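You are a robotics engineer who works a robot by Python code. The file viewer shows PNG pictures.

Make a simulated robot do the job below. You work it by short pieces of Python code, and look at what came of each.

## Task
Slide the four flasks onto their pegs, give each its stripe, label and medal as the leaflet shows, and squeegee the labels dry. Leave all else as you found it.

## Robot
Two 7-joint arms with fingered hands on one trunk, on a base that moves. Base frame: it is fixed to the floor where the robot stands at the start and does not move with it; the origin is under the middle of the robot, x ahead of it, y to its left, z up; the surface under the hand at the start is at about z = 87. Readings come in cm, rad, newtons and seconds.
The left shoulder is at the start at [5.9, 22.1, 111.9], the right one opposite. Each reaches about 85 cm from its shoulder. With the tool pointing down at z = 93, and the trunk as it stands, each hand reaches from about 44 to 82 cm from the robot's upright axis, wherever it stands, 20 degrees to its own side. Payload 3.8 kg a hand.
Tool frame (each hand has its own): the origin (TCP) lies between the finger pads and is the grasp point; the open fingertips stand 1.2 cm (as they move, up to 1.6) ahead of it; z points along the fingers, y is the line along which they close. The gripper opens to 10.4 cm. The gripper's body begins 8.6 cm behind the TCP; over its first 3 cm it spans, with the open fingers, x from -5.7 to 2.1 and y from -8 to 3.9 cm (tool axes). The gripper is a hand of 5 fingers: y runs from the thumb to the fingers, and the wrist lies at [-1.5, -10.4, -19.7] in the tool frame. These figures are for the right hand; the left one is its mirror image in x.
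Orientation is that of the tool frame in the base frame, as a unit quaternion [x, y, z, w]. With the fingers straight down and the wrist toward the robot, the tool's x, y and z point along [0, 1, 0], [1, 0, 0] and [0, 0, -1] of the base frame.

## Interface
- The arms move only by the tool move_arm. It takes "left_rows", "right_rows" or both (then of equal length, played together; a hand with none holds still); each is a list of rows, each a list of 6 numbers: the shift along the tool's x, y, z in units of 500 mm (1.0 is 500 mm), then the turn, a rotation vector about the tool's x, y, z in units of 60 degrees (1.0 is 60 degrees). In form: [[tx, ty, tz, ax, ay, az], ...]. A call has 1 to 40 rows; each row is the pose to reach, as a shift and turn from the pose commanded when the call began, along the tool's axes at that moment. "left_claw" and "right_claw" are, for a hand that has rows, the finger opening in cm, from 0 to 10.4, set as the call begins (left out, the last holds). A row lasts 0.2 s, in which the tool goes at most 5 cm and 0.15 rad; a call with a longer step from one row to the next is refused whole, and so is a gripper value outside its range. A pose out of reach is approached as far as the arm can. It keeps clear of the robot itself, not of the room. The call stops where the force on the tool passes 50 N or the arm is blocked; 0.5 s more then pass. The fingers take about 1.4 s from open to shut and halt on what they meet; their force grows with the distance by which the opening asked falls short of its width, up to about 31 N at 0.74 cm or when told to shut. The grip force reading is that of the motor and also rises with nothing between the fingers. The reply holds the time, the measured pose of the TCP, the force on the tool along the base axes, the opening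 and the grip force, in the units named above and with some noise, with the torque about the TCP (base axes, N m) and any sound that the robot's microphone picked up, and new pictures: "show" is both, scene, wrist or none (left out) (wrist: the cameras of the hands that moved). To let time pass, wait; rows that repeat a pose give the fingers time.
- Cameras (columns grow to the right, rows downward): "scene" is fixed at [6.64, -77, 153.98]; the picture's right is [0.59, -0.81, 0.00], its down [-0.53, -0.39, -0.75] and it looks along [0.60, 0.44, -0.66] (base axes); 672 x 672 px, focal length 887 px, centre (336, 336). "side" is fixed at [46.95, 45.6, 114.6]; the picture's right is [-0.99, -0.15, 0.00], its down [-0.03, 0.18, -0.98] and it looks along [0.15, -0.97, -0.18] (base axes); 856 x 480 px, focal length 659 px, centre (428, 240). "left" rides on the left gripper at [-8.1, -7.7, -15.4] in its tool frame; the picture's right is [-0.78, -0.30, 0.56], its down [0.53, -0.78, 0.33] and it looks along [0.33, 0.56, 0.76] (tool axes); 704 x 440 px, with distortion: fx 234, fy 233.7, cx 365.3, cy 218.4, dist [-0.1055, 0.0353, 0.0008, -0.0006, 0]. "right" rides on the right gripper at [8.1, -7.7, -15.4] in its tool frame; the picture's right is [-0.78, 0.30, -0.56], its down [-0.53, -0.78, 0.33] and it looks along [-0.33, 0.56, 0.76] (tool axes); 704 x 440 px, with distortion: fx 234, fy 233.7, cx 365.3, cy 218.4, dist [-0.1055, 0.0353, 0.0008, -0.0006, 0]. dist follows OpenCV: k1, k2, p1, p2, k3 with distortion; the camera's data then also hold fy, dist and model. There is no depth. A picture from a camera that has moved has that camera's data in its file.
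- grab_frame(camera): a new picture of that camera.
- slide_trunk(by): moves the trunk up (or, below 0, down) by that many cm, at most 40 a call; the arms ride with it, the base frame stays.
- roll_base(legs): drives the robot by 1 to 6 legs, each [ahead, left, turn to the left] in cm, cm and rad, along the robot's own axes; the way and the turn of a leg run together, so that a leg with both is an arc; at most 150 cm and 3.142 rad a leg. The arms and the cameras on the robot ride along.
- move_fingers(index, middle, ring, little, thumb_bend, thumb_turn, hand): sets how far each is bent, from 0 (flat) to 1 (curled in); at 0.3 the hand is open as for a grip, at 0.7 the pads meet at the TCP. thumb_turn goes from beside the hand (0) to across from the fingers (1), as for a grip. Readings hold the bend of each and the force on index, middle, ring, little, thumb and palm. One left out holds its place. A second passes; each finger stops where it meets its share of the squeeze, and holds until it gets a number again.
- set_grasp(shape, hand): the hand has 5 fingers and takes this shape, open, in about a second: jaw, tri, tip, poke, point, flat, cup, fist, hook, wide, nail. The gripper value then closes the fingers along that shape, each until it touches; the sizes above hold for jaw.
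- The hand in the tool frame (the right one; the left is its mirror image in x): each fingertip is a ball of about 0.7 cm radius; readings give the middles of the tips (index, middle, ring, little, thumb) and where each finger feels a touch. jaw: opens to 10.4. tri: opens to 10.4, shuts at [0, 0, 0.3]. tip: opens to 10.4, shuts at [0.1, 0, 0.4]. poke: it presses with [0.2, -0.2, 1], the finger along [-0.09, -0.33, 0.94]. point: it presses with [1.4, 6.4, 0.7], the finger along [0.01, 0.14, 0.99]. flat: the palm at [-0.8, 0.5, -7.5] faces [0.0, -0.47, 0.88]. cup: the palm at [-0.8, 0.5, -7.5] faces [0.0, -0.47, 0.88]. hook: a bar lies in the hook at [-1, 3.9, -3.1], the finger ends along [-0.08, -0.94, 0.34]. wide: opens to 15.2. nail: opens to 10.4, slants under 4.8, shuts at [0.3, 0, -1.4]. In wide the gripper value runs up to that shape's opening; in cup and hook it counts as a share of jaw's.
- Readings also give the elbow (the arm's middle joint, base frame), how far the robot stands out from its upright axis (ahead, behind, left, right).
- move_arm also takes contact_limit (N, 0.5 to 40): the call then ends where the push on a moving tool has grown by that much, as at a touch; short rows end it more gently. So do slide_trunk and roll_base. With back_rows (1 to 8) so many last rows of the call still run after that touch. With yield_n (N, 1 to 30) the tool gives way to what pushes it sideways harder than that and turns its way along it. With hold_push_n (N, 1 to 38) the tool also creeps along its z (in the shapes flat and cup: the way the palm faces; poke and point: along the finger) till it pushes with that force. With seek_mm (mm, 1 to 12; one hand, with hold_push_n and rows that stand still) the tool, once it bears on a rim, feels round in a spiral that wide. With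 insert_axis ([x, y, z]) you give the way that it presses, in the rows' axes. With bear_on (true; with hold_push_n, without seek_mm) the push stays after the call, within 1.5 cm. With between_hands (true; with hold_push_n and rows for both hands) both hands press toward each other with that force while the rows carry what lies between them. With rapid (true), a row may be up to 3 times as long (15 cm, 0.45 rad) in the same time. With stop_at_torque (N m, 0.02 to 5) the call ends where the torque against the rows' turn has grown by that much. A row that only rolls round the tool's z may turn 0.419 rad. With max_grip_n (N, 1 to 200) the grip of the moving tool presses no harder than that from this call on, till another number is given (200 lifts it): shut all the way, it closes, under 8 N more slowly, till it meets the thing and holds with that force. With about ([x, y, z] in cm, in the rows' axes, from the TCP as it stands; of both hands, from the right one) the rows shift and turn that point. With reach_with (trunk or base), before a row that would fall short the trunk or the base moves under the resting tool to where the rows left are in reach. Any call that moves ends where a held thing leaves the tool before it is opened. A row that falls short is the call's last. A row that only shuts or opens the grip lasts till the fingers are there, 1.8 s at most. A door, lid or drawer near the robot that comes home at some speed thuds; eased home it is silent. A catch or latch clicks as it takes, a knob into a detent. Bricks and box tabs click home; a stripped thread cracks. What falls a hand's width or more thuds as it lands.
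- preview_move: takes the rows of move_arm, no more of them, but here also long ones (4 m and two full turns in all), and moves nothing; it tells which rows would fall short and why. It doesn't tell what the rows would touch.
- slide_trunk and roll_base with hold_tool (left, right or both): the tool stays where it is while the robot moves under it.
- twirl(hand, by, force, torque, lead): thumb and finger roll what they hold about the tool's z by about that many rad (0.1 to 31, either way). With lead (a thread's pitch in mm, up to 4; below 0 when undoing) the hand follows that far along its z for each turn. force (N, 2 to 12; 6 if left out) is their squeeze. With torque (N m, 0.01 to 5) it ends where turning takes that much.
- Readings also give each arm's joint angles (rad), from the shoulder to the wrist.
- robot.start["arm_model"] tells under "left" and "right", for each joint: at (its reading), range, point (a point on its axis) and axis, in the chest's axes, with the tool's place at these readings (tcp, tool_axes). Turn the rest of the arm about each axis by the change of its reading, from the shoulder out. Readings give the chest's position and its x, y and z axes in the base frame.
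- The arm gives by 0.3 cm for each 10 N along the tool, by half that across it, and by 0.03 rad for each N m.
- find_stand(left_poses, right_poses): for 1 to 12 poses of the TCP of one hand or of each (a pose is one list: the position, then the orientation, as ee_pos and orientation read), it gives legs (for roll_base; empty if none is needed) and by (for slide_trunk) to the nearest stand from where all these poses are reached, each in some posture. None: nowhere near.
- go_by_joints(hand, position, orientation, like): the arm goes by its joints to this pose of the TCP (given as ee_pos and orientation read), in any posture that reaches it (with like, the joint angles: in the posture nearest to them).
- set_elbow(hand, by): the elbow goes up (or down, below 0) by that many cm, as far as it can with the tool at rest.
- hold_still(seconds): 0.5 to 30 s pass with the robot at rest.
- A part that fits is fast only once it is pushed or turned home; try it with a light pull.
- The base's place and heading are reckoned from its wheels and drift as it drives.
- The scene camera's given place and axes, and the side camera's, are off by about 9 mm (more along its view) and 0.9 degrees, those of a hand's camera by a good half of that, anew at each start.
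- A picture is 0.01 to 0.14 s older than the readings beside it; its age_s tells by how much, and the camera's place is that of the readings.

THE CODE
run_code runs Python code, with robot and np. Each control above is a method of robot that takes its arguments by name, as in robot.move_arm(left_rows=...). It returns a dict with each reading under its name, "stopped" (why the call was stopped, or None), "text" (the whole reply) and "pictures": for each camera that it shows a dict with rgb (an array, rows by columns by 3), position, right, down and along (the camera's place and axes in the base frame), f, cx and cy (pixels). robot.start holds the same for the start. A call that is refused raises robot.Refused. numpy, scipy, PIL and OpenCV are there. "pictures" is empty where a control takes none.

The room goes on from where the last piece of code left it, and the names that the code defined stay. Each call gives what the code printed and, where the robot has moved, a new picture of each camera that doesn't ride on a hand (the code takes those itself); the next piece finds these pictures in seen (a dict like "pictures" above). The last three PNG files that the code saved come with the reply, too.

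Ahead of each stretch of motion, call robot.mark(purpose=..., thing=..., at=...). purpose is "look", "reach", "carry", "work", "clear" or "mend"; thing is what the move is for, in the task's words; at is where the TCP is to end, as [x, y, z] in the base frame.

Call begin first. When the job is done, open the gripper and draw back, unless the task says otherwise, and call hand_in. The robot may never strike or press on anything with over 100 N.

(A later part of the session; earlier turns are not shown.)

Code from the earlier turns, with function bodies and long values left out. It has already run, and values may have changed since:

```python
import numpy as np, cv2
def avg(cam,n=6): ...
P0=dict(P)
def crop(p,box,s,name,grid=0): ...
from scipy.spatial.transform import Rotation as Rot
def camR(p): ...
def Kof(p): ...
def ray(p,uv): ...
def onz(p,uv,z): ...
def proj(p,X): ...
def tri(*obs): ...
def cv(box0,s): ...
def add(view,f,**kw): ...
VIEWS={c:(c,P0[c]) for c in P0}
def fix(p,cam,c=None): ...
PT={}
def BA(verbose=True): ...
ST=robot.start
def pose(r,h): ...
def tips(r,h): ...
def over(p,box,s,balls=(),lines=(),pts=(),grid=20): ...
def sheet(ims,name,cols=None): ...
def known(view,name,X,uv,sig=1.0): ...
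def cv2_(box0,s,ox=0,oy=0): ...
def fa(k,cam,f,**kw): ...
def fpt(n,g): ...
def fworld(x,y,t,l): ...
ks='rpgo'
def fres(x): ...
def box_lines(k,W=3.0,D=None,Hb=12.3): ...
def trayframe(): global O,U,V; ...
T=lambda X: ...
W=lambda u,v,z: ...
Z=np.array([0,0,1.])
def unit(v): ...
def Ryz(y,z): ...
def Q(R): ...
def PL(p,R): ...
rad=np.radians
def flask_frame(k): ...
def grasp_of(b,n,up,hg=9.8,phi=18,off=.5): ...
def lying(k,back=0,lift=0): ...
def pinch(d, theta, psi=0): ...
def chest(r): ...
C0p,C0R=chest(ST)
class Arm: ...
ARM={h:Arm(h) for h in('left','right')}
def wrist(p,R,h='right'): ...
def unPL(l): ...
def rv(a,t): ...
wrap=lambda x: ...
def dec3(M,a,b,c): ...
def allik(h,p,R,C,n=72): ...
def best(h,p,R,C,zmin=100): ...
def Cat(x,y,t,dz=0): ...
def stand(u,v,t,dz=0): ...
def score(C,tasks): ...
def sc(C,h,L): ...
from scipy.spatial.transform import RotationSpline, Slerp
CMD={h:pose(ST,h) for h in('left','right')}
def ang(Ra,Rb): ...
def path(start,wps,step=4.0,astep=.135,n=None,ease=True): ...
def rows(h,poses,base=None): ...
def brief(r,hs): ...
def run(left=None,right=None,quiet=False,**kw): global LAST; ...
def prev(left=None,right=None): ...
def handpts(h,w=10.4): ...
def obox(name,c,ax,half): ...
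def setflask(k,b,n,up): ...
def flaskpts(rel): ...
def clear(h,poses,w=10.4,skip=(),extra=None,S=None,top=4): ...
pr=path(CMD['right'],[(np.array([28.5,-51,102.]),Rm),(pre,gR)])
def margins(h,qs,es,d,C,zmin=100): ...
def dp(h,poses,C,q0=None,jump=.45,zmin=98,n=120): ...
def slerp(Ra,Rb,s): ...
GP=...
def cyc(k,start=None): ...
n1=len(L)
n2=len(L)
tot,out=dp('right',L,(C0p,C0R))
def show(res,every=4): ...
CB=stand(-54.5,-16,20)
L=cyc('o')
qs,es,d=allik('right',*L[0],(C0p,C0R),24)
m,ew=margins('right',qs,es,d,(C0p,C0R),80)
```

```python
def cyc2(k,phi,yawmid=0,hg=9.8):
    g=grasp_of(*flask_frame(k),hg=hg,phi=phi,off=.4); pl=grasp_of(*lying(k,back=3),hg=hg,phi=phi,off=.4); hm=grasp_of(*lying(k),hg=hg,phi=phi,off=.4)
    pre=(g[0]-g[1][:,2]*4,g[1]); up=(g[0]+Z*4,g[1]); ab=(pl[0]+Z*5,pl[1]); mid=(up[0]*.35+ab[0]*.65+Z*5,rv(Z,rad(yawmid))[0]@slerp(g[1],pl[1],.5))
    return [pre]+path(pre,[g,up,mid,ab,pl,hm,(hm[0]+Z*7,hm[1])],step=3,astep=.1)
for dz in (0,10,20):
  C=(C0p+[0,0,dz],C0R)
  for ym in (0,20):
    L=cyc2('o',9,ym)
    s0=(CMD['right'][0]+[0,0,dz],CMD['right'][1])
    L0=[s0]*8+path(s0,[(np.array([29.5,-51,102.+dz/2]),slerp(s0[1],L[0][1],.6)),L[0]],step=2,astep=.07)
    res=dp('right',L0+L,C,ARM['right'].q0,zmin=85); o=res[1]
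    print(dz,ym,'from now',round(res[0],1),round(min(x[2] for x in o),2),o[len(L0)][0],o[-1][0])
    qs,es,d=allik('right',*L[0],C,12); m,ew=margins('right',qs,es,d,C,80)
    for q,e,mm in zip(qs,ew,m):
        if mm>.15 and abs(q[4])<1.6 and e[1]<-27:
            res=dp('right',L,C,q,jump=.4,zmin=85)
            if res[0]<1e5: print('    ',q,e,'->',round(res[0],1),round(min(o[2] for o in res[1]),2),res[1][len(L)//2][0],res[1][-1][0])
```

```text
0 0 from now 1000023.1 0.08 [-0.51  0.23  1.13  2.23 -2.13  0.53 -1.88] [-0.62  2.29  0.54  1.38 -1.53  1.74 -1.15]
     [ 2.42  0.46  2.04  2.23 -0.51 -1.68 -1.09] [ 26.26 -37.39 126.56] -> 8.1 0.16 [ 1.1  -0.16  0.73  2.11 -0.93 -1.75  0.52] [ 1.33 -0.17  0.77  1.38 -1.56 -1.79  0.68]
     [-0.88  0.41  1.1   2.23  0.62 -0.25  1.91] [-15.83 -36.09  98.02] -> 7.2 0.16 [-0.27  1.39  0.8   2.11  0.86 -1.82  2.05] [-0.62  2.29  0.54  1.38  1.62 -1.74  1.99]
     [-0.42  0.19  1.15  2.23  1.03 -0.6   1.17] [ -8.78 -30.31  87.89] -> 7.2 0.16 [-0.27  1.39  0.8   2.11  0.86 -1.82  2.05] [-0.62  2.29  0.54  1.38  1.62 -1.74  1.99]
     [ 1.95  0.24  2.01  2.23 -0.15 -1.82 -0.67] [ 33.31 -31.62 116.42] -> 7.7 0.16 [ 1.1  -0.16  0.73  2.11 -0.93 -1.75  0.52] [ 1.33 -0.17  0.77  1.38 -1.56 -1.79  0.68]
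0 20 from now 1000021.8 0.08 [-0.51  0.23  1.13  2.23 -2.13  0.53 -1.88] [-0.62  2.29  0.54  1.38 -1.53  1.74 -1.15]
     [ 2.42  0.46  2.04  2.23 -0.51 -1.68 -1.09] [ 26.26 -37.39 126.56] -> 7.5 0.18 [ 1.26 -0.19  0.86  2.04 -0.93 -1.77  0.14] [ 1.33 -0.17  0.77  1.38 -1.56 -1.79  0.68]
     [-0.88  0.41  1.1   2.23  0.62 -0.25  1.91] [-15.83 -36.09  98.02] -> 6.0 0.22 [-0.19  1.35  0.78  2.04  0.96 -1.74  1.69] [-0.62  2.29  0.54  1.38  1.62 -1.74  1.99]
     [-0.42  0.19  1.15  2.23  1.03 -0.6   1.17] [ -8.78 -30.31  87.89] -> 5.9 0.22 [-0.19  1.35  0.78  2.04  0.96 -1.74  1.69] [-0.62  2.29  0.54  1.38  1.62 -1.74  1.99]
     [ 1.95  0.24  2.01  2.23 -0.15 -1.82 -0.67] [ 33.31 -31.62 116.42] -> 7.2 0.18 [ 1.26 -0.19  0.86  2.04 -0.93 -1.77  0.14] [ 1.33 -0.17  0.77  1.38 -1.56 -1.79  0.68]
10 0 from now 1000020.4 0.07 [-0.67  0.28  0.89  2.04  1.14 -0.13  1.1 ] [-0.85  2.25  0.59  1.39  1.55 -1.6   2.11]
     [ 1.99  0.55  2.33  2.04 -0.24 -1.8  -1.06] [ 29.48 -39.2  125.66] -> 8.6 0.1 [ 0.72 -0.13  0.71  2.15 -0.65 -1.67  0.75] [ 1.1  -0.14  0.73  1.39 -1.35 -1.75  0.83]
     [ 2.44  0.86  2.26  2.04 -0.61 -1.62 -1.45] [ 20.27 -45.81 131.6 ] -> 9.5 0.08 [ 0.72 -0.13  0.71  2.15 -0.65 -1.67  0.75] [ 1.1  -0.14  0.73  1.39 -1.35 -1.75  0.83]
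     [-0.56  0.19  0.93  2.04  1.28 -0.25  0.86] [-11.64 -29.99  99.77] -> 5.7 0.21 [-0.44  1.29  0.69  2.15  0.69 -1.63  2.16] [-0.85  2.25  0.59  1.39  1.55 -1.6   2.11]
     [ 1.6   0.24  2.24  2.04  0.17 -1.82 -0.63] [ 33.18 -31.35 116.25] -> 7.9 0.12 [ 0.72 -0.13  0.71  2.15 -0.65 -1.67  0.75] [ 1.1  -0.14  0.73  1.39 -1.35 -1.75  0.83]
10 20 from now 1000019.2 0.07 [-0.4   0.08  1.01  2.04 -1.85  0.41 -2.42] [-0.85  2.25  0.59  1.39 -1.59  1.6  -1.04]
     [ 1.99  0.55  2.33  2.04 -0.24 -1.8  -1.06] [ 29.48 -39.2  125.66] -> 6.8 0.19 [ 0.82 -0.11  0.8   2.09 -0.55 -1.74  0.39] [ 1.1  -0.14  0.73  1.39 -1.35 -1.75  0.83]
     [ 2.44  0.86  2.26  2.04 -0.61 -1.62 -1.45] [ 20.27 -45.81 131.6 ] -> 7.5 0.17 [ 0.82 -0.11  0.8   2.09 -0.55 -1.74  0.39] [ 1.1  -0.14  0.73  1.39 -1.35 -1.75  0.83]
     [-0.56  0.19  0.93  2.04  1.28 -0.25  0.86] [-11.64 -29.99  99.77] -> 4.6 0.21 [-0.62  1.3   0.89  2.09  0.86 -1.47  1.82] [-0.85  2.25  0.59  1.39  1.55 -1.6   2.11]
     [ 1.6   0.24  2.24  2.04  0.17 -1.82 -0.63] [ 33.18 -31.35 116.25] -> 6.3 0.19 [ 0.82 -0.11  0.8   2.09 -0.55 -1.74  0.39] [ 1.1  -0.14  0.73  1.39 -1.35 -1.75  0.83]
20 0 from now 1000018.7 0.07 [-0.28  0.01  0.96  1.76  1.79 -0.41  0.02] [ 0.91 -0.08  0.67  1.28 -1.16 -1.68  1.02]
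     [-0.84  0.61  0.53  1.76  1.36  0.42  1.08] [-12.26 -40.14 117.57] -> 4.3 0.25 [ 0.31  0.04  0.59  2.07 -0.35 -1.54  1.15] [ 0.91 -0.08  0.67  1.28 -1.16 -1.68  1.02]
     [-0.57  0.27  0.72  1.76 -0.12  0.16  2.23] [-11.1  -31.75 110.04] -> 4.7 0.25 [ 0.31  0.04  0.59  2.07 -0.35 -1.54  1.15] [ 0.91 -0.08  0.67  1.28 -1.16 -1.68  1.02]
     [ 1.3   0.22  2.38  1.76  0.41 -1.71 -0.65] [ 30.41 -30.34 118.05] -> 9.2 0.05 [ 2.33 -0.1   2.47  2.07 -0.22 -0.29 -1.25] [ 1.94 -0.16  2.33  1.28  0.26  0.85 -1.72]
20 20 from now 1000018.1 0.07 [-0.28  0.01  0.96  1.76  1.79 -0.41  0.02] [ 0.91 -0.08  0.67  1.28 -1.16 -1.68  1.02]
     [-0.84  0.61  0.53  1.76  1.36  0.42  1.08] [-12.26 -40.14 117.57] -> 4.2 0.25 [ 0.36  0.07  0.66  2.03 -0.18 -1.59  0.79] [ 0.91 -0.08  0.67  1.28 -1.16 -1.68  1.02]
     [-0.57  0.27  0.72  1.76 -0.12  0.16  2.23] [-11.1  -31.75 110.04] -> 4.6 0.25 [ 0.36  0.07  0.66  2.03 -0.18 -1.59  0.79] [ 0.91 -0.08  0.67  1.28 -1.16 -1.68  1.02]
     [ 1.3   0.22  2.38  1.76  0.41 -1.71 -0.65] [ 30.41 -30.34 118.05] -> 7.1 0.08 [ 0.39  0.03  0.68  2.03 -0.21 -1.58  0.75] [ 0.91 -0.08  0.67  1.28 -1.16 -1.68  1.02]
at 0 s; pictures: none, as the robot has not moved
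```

```python
def fkw(h,q,C):
    t,R,ps,ax=ARM[h].fk(q); return C[1]@t+C[0],C[1]@R,ps@C[1].T+C[0]
def nearest(h,p,R,C,like):
    qs,es,d=allik(h,p,R,C,180); return qs[np.linalg.norm(qs-like,axis=1).argmin()]
def jline(h,q0,q1,C,n=12,pr_=True):
    L=[]
    for s in np.linspace(0,1,n):
        p,R,ps=fkw(h,q0+s*(q1-q0),C); L.append((p,R))
        if pr_: print('  ',p,'z',R[:,2],'elbow',ps[3])
    return L
GP['o']=dict(hg=9.8,phi=10,off=.4)
gp,gR=grasp_of(*flask_frame('o'),**GP['o'])
for tgt in [gp-gR[:,2]*7+Z*3,gp-gR[:,2]*7+Z*12]:
  for like in ([-.42,.19,1.15,2.23,1.03,-.6,1.17],[-.88,.41,1.1,2.23,.62,-.25,1.9]):
    q1=nearest('right',tgt,gR,(C0p,C0R),np.array(like)); print(tgt,q1)
    L=jline('right',ARM['right'].q0,q1,(C0p,C0R),9); clear('right',L)
```

```text
[ 31.03 -59.98 102.02] [-0.5   0.22  1.29  2.28  1.13 -0.68  1.21]
   [ 33.86 -40.61 102.03] z [ 0.  0. -1.] elbow [ -9.12 -42.42 126.89]
   [ 39.43 -31.81 101.58] z [ 0.03  0.05 -1.  ] elbow [ -1.81 -47.11 125.26]
   [ 42.64 -22.86 102.72] z [ 0.08  0.21 -0.97] elbow [  4.42 -50.1  120.67]
   [ 44.48 -16.7  106.25] z [ 0.14  0.45 -0.88] elbow [  8.4  -51.29 113.9 ]
   [ 46.27 -15.88 111.04] z [ 0.24  0.67 -0.7 ] elbow [  9.43 -50.66 106.09]
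   [ 48.15 -21.58 114.44] z [ 0.39  0.8  -0.46] elbow [  7.35 -48.2   98.58]
   [ 48.27 -32.92 113.9 ] z [ 0.62  0.75 -0.23] elbow [  2.57 -44.01  92.69]
   [ 43.42 -47.08 108.89] z [ 0.85  0.51 -0.13] elbow [ -3.93 -38.25  89.48]
   [ 31.04 -59.98 102.01] z [ 0.98  0.13 -0.17] elbow [-10.76 -31.19  89.55]
clear right 9 rows [(2.3, 'no', 7, (-4.3, 5.2, -7.5)), (4.7, 'fo', 7, (-4.3, 2.6, -9.0)), (9.41, 'table', 8, (-4.3, 5.9, -1.9)), (10.98, 'tray', 1, (-1.1, 5.9, 0.4))]
[ 31.03 -59.98 102.02] [-1.09  0.4   1.27  2.28  0.76 -0.21  1.95]
   [ 33.86 -40.61 102.03] z [ 0.  0. -1.] elbow [ -9.12 -42.42 126.89]
   [ 39.74 -32.3   99.91] z [ 0.01  0.07 -1.  ] elbow [ -1.11 -46.77 126.24]
   [ 43.2  -23.12  98.92] z [ 0.04  0.28 -0.96] elbow [  5.31 -49.7  121.94]
   [ 45.34 -16.54 100.4 ] z [ 0.08  0.55 -0.83] elbow [  8.62 -51.15 115.2 ]
   [ 47.66 -15.61 103.3 ] z [ 0.18  0.78 -0.6 ] elbow [  8.04 -51.09 107.79]
   [ 49.85 -21.6  105.01] z [ 0.38  0.86 -0.34] elbow [  3.7  -49.49 101.6 ]
   [ 49.27 -33.34 103.95] z [ 0.64  0.75 -0.16] elbow [ -3.37 -46.38  98.28]
   [ 43.04 -47.53 101.61] z [ 0.87  0.47 -0.11] elbow [-11.46 -41.82  98.85]
   [ 31.04 -59.98 102.01] z [ 0.98  0.13 -0.17] elbow [-18.5  -35.96 103.35]
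clear right 9 rows [(-0.52, 'fo', 7, (-4.3, 5.2, -7.5)), (2.1, 'no', 7, (-4.3, 5.2, -7.5)), (7.03, 'tray', 7, (-4.3, 5.9, -1.9)), (8.66, 'table', 7, (-4.3, 5.9, -1.9))]
[ 31.03 -59.98 111.02] [-0.46  0.41  1.47  2.32  1.11 -0.91  1.41]
   [ 33.86 -40.61 102.03] z [ 0.  0. -1.] elbow [ -9.12 -42.42 126.89]
   [ 39.03 -32.32 102.25] z [ 0.02  0.02 -1.  ] elbow [ -2.27 -46.69 125.75]
   [ 42.11 -23.96 103.86] z [ 0.08  0.15 -0.99] elbow [  3.64 -49.6  121.97]
   [ 43.84 -18.13 107.62] z [ 0.15  0.36 -0.92] elbow [  7.64 -51.11 116.16]
   [ 45.3  -17.17 112.75] z [ 0.25  0.58 -0.78] elbow [  9.09 -51.16 109.2 ]
   [ 46.69 -22.3  117.07] z [ 0.41  0.72 -0.56] elbow [  7.73 -49.73 102.18]
   [ 46.53 -33.   118.29] z [ 0.62  0.71 -0.34] elbow [  3.77 -46.79  96.19]
   [ 42.11 -46.84 115.64] z [ 0.84  0.5  -0.19] elbow [ -2.13 -42.35  92.26]
   [ 31.04 -59.98 111.01] z [ 0.98  0.13 -0.17] elbow [ -8.89 -36.54  91.1 ]
clear right 9 rows [(8.65, 'no', 8, (-2.8, 5.9, 0.0)), (9.75, 'fo', 8, (-2.8, 5.9, 0.0)), (11.26, 'tray', 0, (-1.1, 5.9, 0.4)), (12.93, 'table', 0, (-1.1, 5.9, 0.4))]
[ 31.03 -59.98 111.02] [-1.12  0.45  1.56  2.32  1.12 -0.42  1.8 ]
   [ 33.86 -40.61 102.03] z [ 0.  0. -1.] elbow [ -9.12 -42.42 126.89]
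   [ 39.35 -31.52 100.61] z [-0.01  0.07 -1.  ] elbow [ -1.16 -46.61 126.49]
   [ 42.23 -21.99 100.45] z [ 0.01  0.27 -0.96] elbow [  5.24 -49.5  122.48]
   [ 43.89 -15.52 102.91] z [ 0.04  0.54 -0.84] elbow [  8.58 -51.05 116.06]
   [ 45.97 -15.   106.85] z [ 0.13  0.77 -0.62] elbow [  8.1  -51.22 108.93]
   [ 48.16 -21.5  109.64] z [ 0.33  0.87 -0.37] elbow [  3.89 -49.97 102.93]
   [ 47.79 -33.68 109.77] z [ 0.61  0.77 -0.18] elbow [ -3.09 -47.24  99.73]
   [ 42.03 -48.   108.87] z [ 0.86  0.5  -0.13] elbow [-11.14 -43.02 100.37]
   [ 31.04 -59.98 111.01] z [ 0.98  0.13 -0.17] elbow [-18.16 -37.39 104.96]
clear right 9 rows [(1.33, 'no', 7, (-4.3, 5.2, -7.5)), (3.86, 'fo', 7, (-4.3, 6.2, -5.0)), (9.81, 'tray', 1, (-1.1, 5.9, 0.4)), (10.99, 'table', 2, (0.0, -5.9, 0.2))]
at 0 s; pictures: none, as the robot has not moved
```

```python
def pv(h,poses):
    r=robot.preview_move(**{h+'_rows':rows(h,poses)}); t=[l for l in r['text'].split('\n') if 'fingertips' not in l]; return ' '.join(t)
g=grasp_of(*flask_frame('o'),**GP['o']); pl=grasp_of(*lying('o',back=3),**GP['o']); hm=grasp_of(*lying('o'),**GP['o'])
def rest(ym=20):
    pre=(g[0]-g[1][:,2]*4,g[1]); up=(g[0]+Z*4,g[1]); ab=(pl[0]+Z*5,pl[1]); mid=(up[0]*.35+ab[0]*.65+Z*5,rv(Z,rad(ym))[0]@slerp(g[1],pl[1],.5))
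    return [pre,g,up,mid,ab,pl,hm]
R0=CMD['right'][1]
for via in [(38,-45,108),(44,-35,110),(50,-30,110),(45,-20,108),(52,-45,112),(40,-48,118)]:
  for s_,yaw in [(.4,0),(.6,30),(.4,40)]:
    L=[(np.array(via,float),rv(Z,rad(yaw))[0]@slerp(R0,g[1],s_)),(g[0]-g[1][:,2]*7+Z*5,g[1])]+rest()
    print(via,s_,yaw,pv('right',L)[:210])
```

```text
(38, -45, 108) 0.4 0 right hand would fall short: row 2, 3 (row 2: joint 2 at its end (1 is at the shoulder); short by 10.3 cm and 0.698 rad; another posture of the arm reaches the last pose; with reach_with the robot looks for a p
(38, -45, 108) 0.6 30 right hand would fall short: row 2, 3, 6, 7, 8, 9 (row 2: joint 2, 5 at its end (1 is at the shoulder); short by 8.4 cm and 0.593 rad; another posture of the arm reaches the last pose; with reach_with the robot
(38, -45, 108) 0.4 40 right hand would fall short: row 2, 3, 6, 7, 8, 9 (row 2: joint 2, 5 at its end (1 is at the shoulder); short by 6.3 cm and 0.628 rad; another posture of the arm reaches the last pose; with reach_with the robot
(44, -35, 110) 0.4 0 right hand would fall short: row 2, 3 (row 2: joint 2 at its end (1 is at the shoulder); short by 13.1 cm and 0.524 rad; another posture of the arm reaches the last pose; with reach_with the robot looks for a p
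(44, -35, 110) 0.6 30 right hand would fall short: row 2, 3, 6, 7, 8, 9 (row 2: joint 2 at its end (1 is at the shoulder); short by 12.6 cm and 0.506 rad; another posture of the arm reaches the last pose; with reach_with the robot l
(44, -35, 110) 0.4 40 right hand would fall short: row 2, 3, 6, 7, 8, 9 (row 2: joint 2 at its end (1 is at the shoulder); short by 10.5 cm and 0.611 rad; another posture of the arm reaches the last pose; with reach_with the robot l
(50, -30, 110) 0.4 0 right hand would fall short: row 2, 3 (row 2: joint 2 at its end (1 is at the shoulder); short by 11.1 cm and 0.349 rad; another posture of the arm reaches the last pose; with reach_with the robot looks for a p
(50, -30, 110) 0.6 30 right hand would fall short: row 2, 6, 7, 8, 9 (row 2: joint 2 at its end (1 is at the shoulder); short by 10.2 cm and 0.332 rad; another posture of the arm reaches the last pose; with reach_with the robot look
(50, -30, 110) 0.4 40 right hand would fall short: row 2, 3, 6, 7, 8, 9 (row 2: joint 2 at its end (1 is at the shoulder); short by 9.9 cm and 0.454 rad; another posture of the arm reaches the last pose; with reach_with the robot lo
(45, -20, 108) 0.4 0 right hand would fall short: row 1, 2, 3 (row 1: joint 4 at its end (1 is at the shoulder); short by 15.1 cm and 0.489 rad; another posture of the arm reaches the last pose; with reach_with the robot looks for 
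(45, -20, 108) 0.6 30 right hand would fall short: row 1, 2, 3, 6, 7, 8, 9 (row 1: joint 4 at its end (1 is at the shoulder); short by 8.0 cm and 0.314 rad; another posture of the arm reaches the last pose; with reach_with the robot
(45, -20, 108) 0.4 40 right hand would fall short: row 2, 3, 6, 7, 8, 9 (row 2: joint 2, 4 at its end (1 is at the shoulder); short by 18.3 cm and 0.716 rad; another posture of the arm reaches the last pose; with reach_with the robo
(52, -45, 112) 0.4 0 right hand would fall short: row 2, 6, 7, 8, 9 (row 2: joint 2 at its end (1 is at the shoulder); short by 5.1 cm and 0.209 rad; another posture of the arm reaches the last pose; with reach_with the robot looks
(52, -45, 112) 0.6 30 right hand would fall short: row 2, 6, 7, 8, 9 (row 2: joint 2 at its end (1 is at the shoulder); short by 5.0 cm and 0.209 rad; another posture of the arm reaches the last pose; with reach_with the robot looks
(52, -45, 112) 0.4 40 right hand would fall short: row 2, 3, 6, 7, 8, 9 (row 2: joint 2 at its end (1 is at the shoulder); short by 5.1 cm and 0.314 rad; another posture of the arm reaches the last pose; with reach_with the robot lo
(40, -48, 118) 0.4 0 right hand would fall short: row 2, 3, 4 (row 2: joint 2 at its end (1 is at the shoulder); short by 8.3 cm and 0.471 rad; another posture of the arm reaches the last pose; with reach_with the robot looks for a
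(40, -48, 118) 0.6 30 right hand would fall short: row 2, 3, 6, 7, 8, 9 (row 2: joint 2 at its end (1 is at the shoulder); short by 8.3 cm and 0.471 rad; another posture of the arm reaches the last pose; with reach_with the robot lo
(40, -48, 118) 0.4 40 right hand would fall short: row 2, 3, 6, 7, 8, 9 (row 2: joint 2 at its end (1 is at the shoulder); short by 6.5 cm and 0.541 rad; another posture of the arm reaches the last pose; with reach_with the robot lo
at 0 s; pictures: scene, side
```

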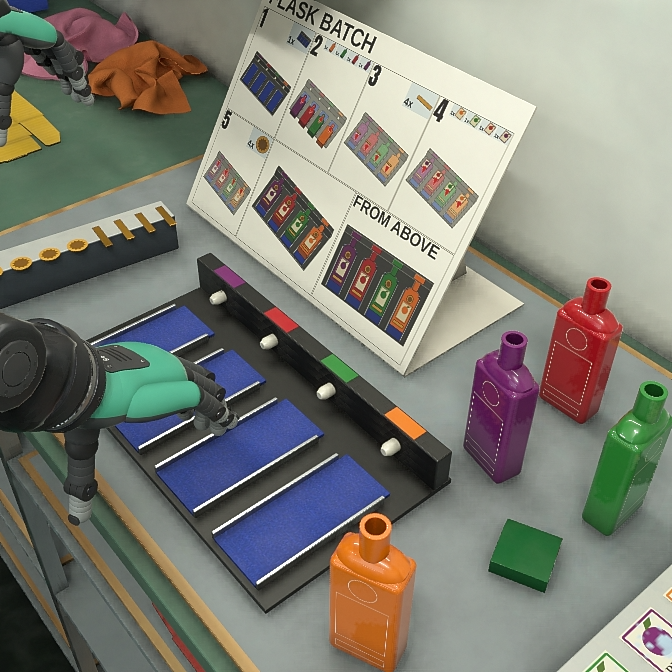

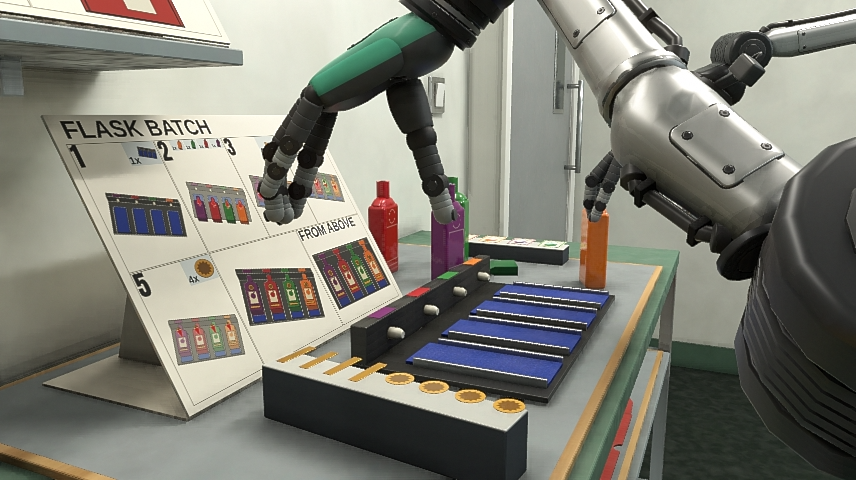

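```python
def gpose(phi): return grasp_of(*flask_frame('o'),hg=9.8,phi=phi,off=.4)
for ph1,dx in [(10,0),(25,0),(25,2),(40,0),(40,2)]:
  for ym in (0,20):
    a=(g[0]+Z*12+[dx,0,0],gpose(ph1)[1]); b=(g[0]+Z*5,gpose(10+(ph1-10)*.3)[1])
    v=(np.array([37,-48,110.]),slerp(R0,a[1],.5))
    L=[v,a,b]+rest(ym)[1:]
    print(ph1,dx,ym,pv('right',L)[:170])
  clear('right',path(CMD['right'],[v,a,b,g],step=1.5,astep=.05))
```

```text
10 0 0 every row is in reach
10 0 20 every row is in reach
clear right 48 rows [(1.46, 'fo', 45, (0.0, -5.3, -1.8)), (3.23, 'no', 43, (0.0, -5.3, -1.8)), (5.2, 'table', 47, (-4.3, 5.9, -1.9)), (7.52, 'tray', 47, (0.0, -5.9, 0.2))]
25 0 0 every row is in reach
25 0 20 every row is in reach
clear right 46 rows [(1.46, 'fo', 44, (0.0, -5.3, -1.8)), (3.23, 'no', 41, (0.0, -5.3, -1.8)), (5.2, 'table', 45, (-4.3, 5.9, -1.9)), (7.52, 'tray', 45, (0.0, -5.9, 0.2))]
25 2 0 every row is in reach
25 2 20 every row is in reach
clear right 46 rows [(1.46, 'fo', 44, (0.0, -5.3, -1.8)), (3.23, 'no', 41, (0.0, -5.3, -1.8)), (5.2, 'table', 45, (-4.3, 5.9, -1.9)), (7.52, 'tray', 45, (0.0, -5.9, 0.2))]
40 0 0 every row is in reach
40 0 20 every row is in reach
clear right 46 rows [(1.46, 'fo', 44, (0.0, -5.3, -1.8)), (3.22, 'no', 41, (0.0, -5.3, -1.8)), (5.2, 'table', 45, (-4.3, 5.9, -1.9)), (7.52, 'tray', 45, (0.0, -5.9, 0.2))]
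40 2 0 every row is in reach
40 2 20 every row is in reach
clear right 46 rows [(1.46, 'fo', 44, (0.0, -5.3, -1.8)), (3.22, 'no', 40, (0.0, -5.3, -1.8)), (5.2, 'table', 45, (-4.3, 5.9, -1.9)), (7.52, 'tray', 45, (0.0, -5.9, 0.2))]
at 0 s; pictures: scene, side
```

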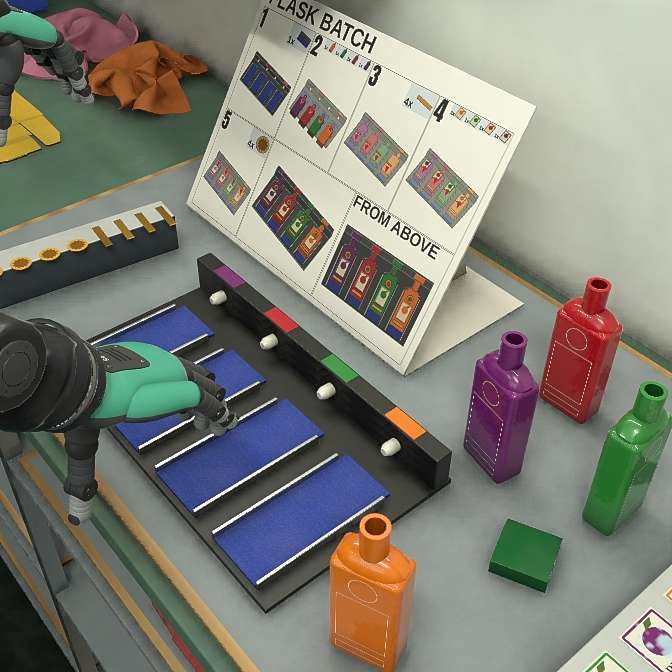

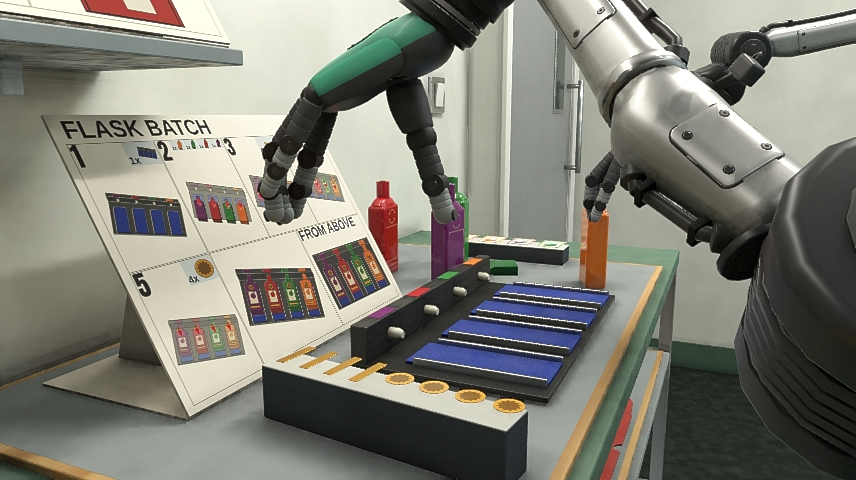

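```python
a=(g[0]+Z*11.5,gpose(25)[1]); b=(g[0]+Z*4,gpose(12)[1]); v=(np.array([37,-48,109.]),slerp(R0,a[1],.5))
pr=path(CMD['right'],[v,a,b]); clear('right',pr); print(pv('right',pr))
robot.mark(purpose='reach',thing='orange flask',at=g[0].tolist())
r=run(right=pr)
def snap(name,cam,n=3):
    p=avg(cam,n); VIEWS[name]=(cam,p); return fix(p,cam)
f1=snap('r1','right'); s1=snap('sc1','scene')
B=[(t,.7) for t in tips(r,'right')]
LL=sum([box_lines(k,2.8,None,12) for k in ks],[])
over(f1,(0,0,704,440),2,balls=B,lines=LL,pts=list(PT.values())).save('a.png')
```

```text
clear right 17 rows [(2.01, 'fo', 16, (0.0, -5.3, -1.8)), (3.23, 'no', 15, (0.0, -5.3, -1.8)), (9.29, 'table', 16, (-4.3, 5.9, -1.9)), (11.19, 'lstand', 16, (-2.8, 5.9, 0.0))]
every row is in reach
right T [-15.21 -26.98 101.8 ] dcmd [-0.16 -0.02  0.  ] ang 0.21 F [-0.2, -0.4, -0.5] Tq [-0.02, 0.01, -0.01] w 10.38 g 0.1 ff [0.0, 0.0, 0.0, 0.0, 0.0, 0.0] q [ 2.12  2.52 -1.94  2.25  0.36 -0.39  2.33]
clock 4.0 stopped None []
at 4 s; pictures: scene, side, a.png
```

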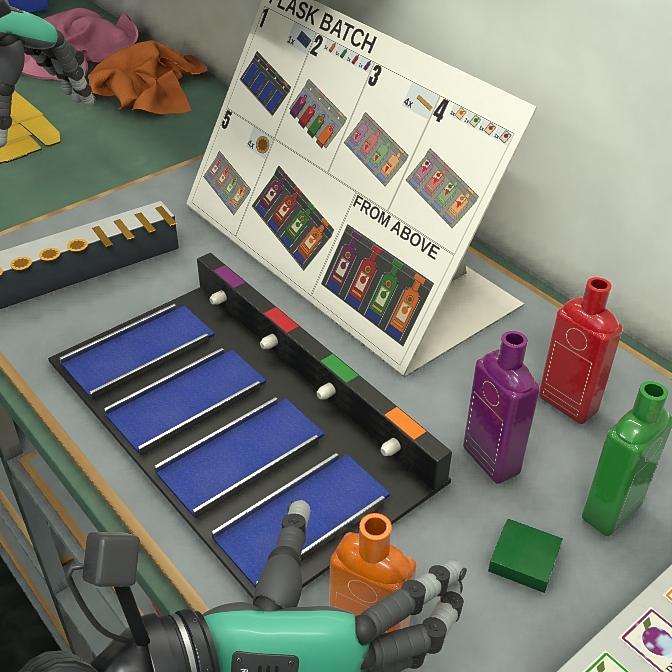

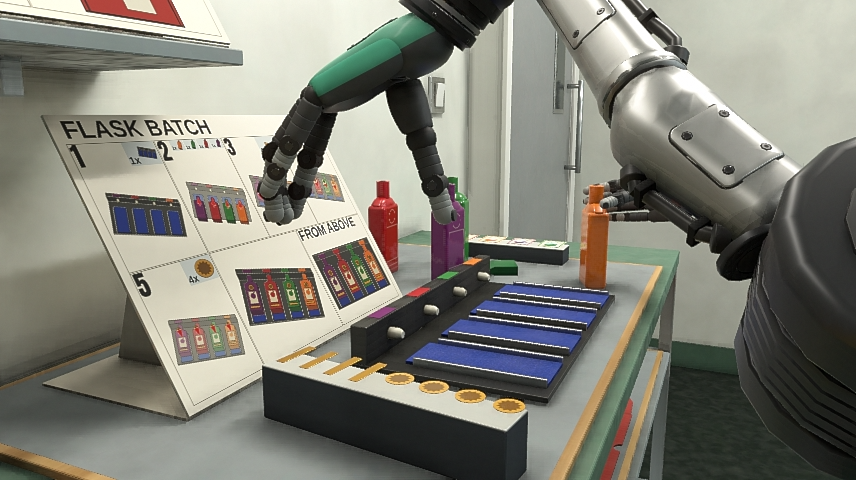

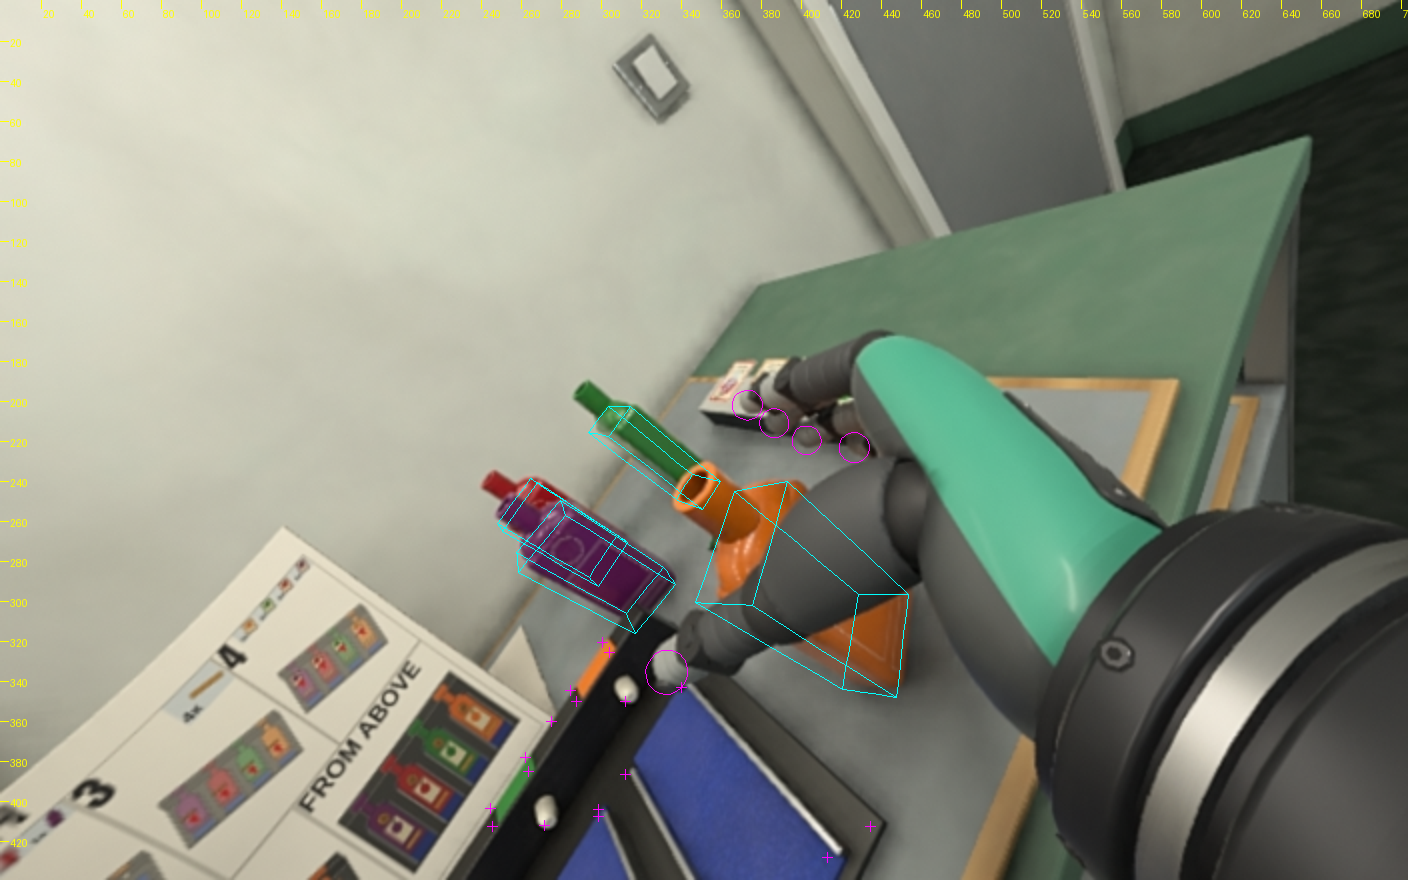

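```python
print(r['text'])
over(f1,(230,300,460,440),6,pts=list(PT.values()),grid=10).save('a.png')
over(f1,(230,170,460,310),6,grid=10).save('b.png')
over(s1,(250,470,490,672),5.5,balls=B,grid=10).save('c.png')
```

```text
clock: 4.0
left_ee_pos: [59.69, -2.08, 107.53]
left_orientation: [0.707, 0.708, 0.0, 0.0]
left_wrist_force: [0.1, 0.5, -0.3]
left_wrist_torque: [0.01, -0.03, 0.0]
left_grip_width: 10.37
left_gripper_force: 0.1
left_shape: jaw
left_bend: [0.3, 0.3, 0.3, 0.3, 0.3, 0.97]
left_finger forces: [0.0, 0.1, 0.0, 0.1, 0.1, 0.1]
left_fingertips: [[-0.59, 5.7, 0.2], [1.1, 5.93, 0.39], [2.79, 6.03, -0.01], [4.29, 5.73, -1.95], [-0.01, -5.88, 0.17]]
left_joint angles: [1.539, 0.07, -0.82, 1.405, 0.571, -1.857, 0.831]
left_elbow: [35.12, 22.15, 108.09]
right_ee_pos: [37.71, -59.12, 101.8]
right_orientation: [0.776, 0.051, 0.628, -0.039]
right_wrist_force: [-0.2, -0.4, -0.5]
right_wrist_torque: [-0.02, 0.01, -0.01]
right_grip_width: 10.38
right_gripper_force: 0.1
right_shape: jaw
right_bend: [0.3, 0.3, 0.3, 0.3, 0.3, 0.97]
right_finger forces: [0.0, 0.0, 0.0, 0.0, 0.0, 0.0]
right_fingertips: [[0.65, 5.75, 0.3], [-1.08, 5.93, 0.42], [-2.82, 5.88, -0.04], [-4.29, 5.68, -1.85], [0.05, -5.97, 0.2]]
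right_joint angles: [2.121, 2.524, -1.944, 2.253, 0.363, -0.389, 2.335]
right_elbow: [-14.14, -40.94, 102.99]
right joints allow a turn about the tool's z of: [2.793, -0.175]
trunk travel left (down, up): [-20.0, 25.6]
robot x, y, heading: [-0.07, -0.38, 0.004]
stands out: [67.2, 31.6, 30.0, 67.3]
chest position: [1.99, -0.01, 112.6]
chest axes: [[0.9851, 0.0001, -0.1722], [-0.0001, 1.0, 0.0001], [0.1722, -0.0001, 0.9851]]
at 4 s; pictures: a.png, b.png, c.png
```

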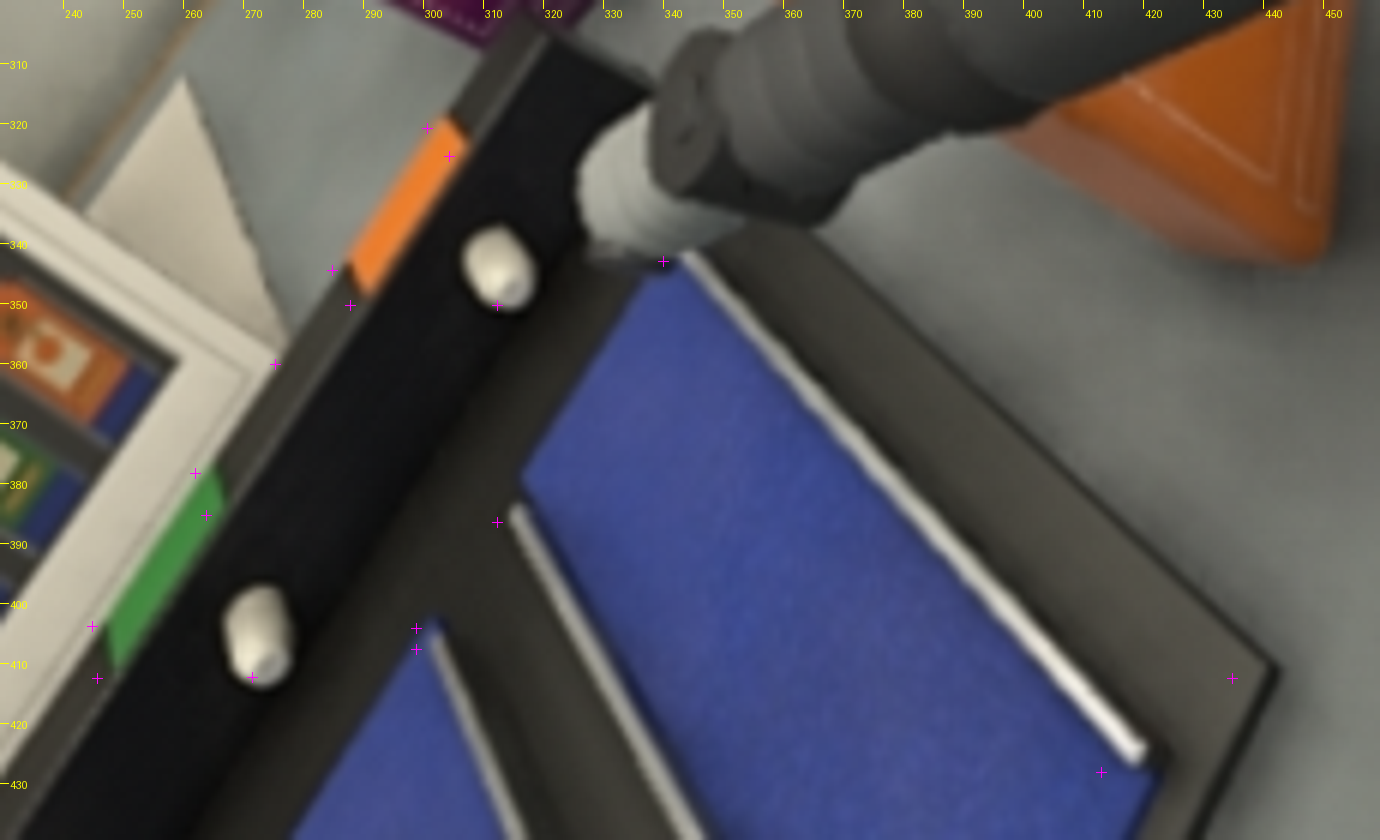

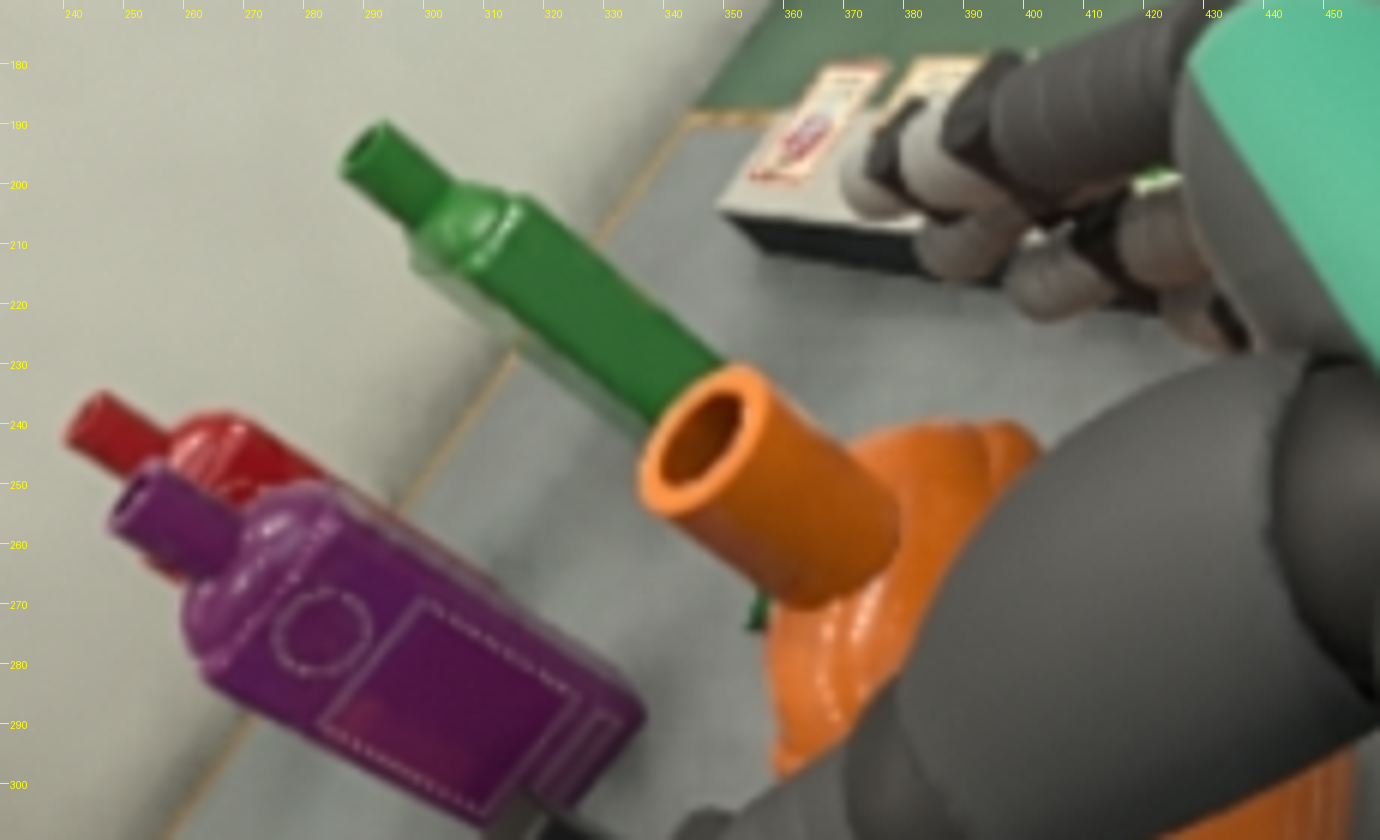

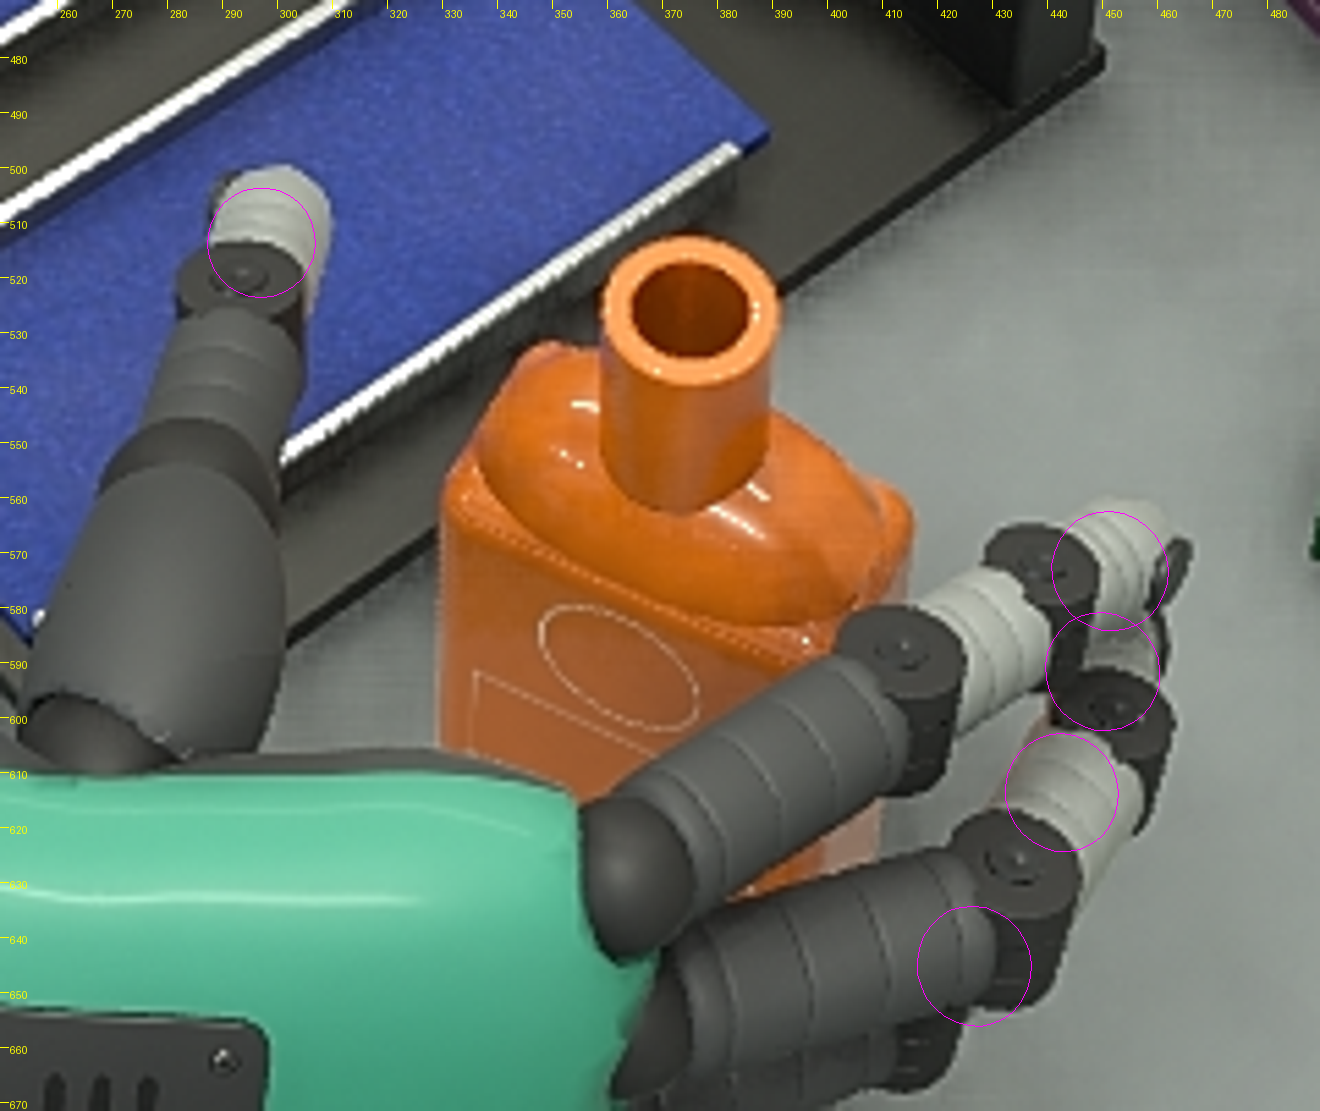

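```python
ims=[robot.grab_frame(camera='right')['pictures']['right'] for _ in range(6)]
for i in ims: print(i['position'],np.array(i['along'])*100,np.array(i['right'])*100)
print(VIEWS['r1'][1]['position'],np.array(VIEWS['r1'][1]['along'])*100)
p,R=pose(r,'right'); print(p+R@[8.1,-7.7,-15.4], R.T@(ims[0]['position']-p), 100*camR(ims[0])@R)
p,R=pose(ST,'right'); print(R.T@(P0['right']['position']-p), 100*camR(P0['right'])@R)
```

```text
[ 23.41 -53.17 112.89] [ 74.12 -46.36 -48.54] [-66.18 -38.41 -64.38]
[ 23.41 -53.17 112.89] [ 74.12 -46.36 -48.54] [-66.18 -38.41 -64.38]
[ 23.41 -53.17 112.89] [ 74.12 -46.36 -48.54] [-66.18 -38.41 -64.38]
[ 23.41 -53.17 112.89] [ 74.12 -46.36 -48.54] [-66.18 -38.41 -64.38]
[ 23.41 -53.17 112.89] [ 74.12 -46.36 -48.54] [-66.18 -38.41 -64.38]
[ 23.41 -53.17 112.89] [ 74.12 -46.36 -48.54] [-66.18 -38.41 -64.38]
[ 23.41 -53.17 112.89] [ 74.12 -46.36 -48.54]
[ 23.46 -53.16 112.91] [  8.07  -7.69 -15.45] [[-77.79  29.39 -55.54]
 [-53.14 -77.97  33.15]
 [-33.56  55.3   76.26]]
[  8.14  -7.86 -15.24] [[-77.56  29.75 -55.66]
 [-53.6  -77.61  33.21]
 [-33.32  55.6   76.15]]
at 4 s; pictures: none, as the robot has not moved
```

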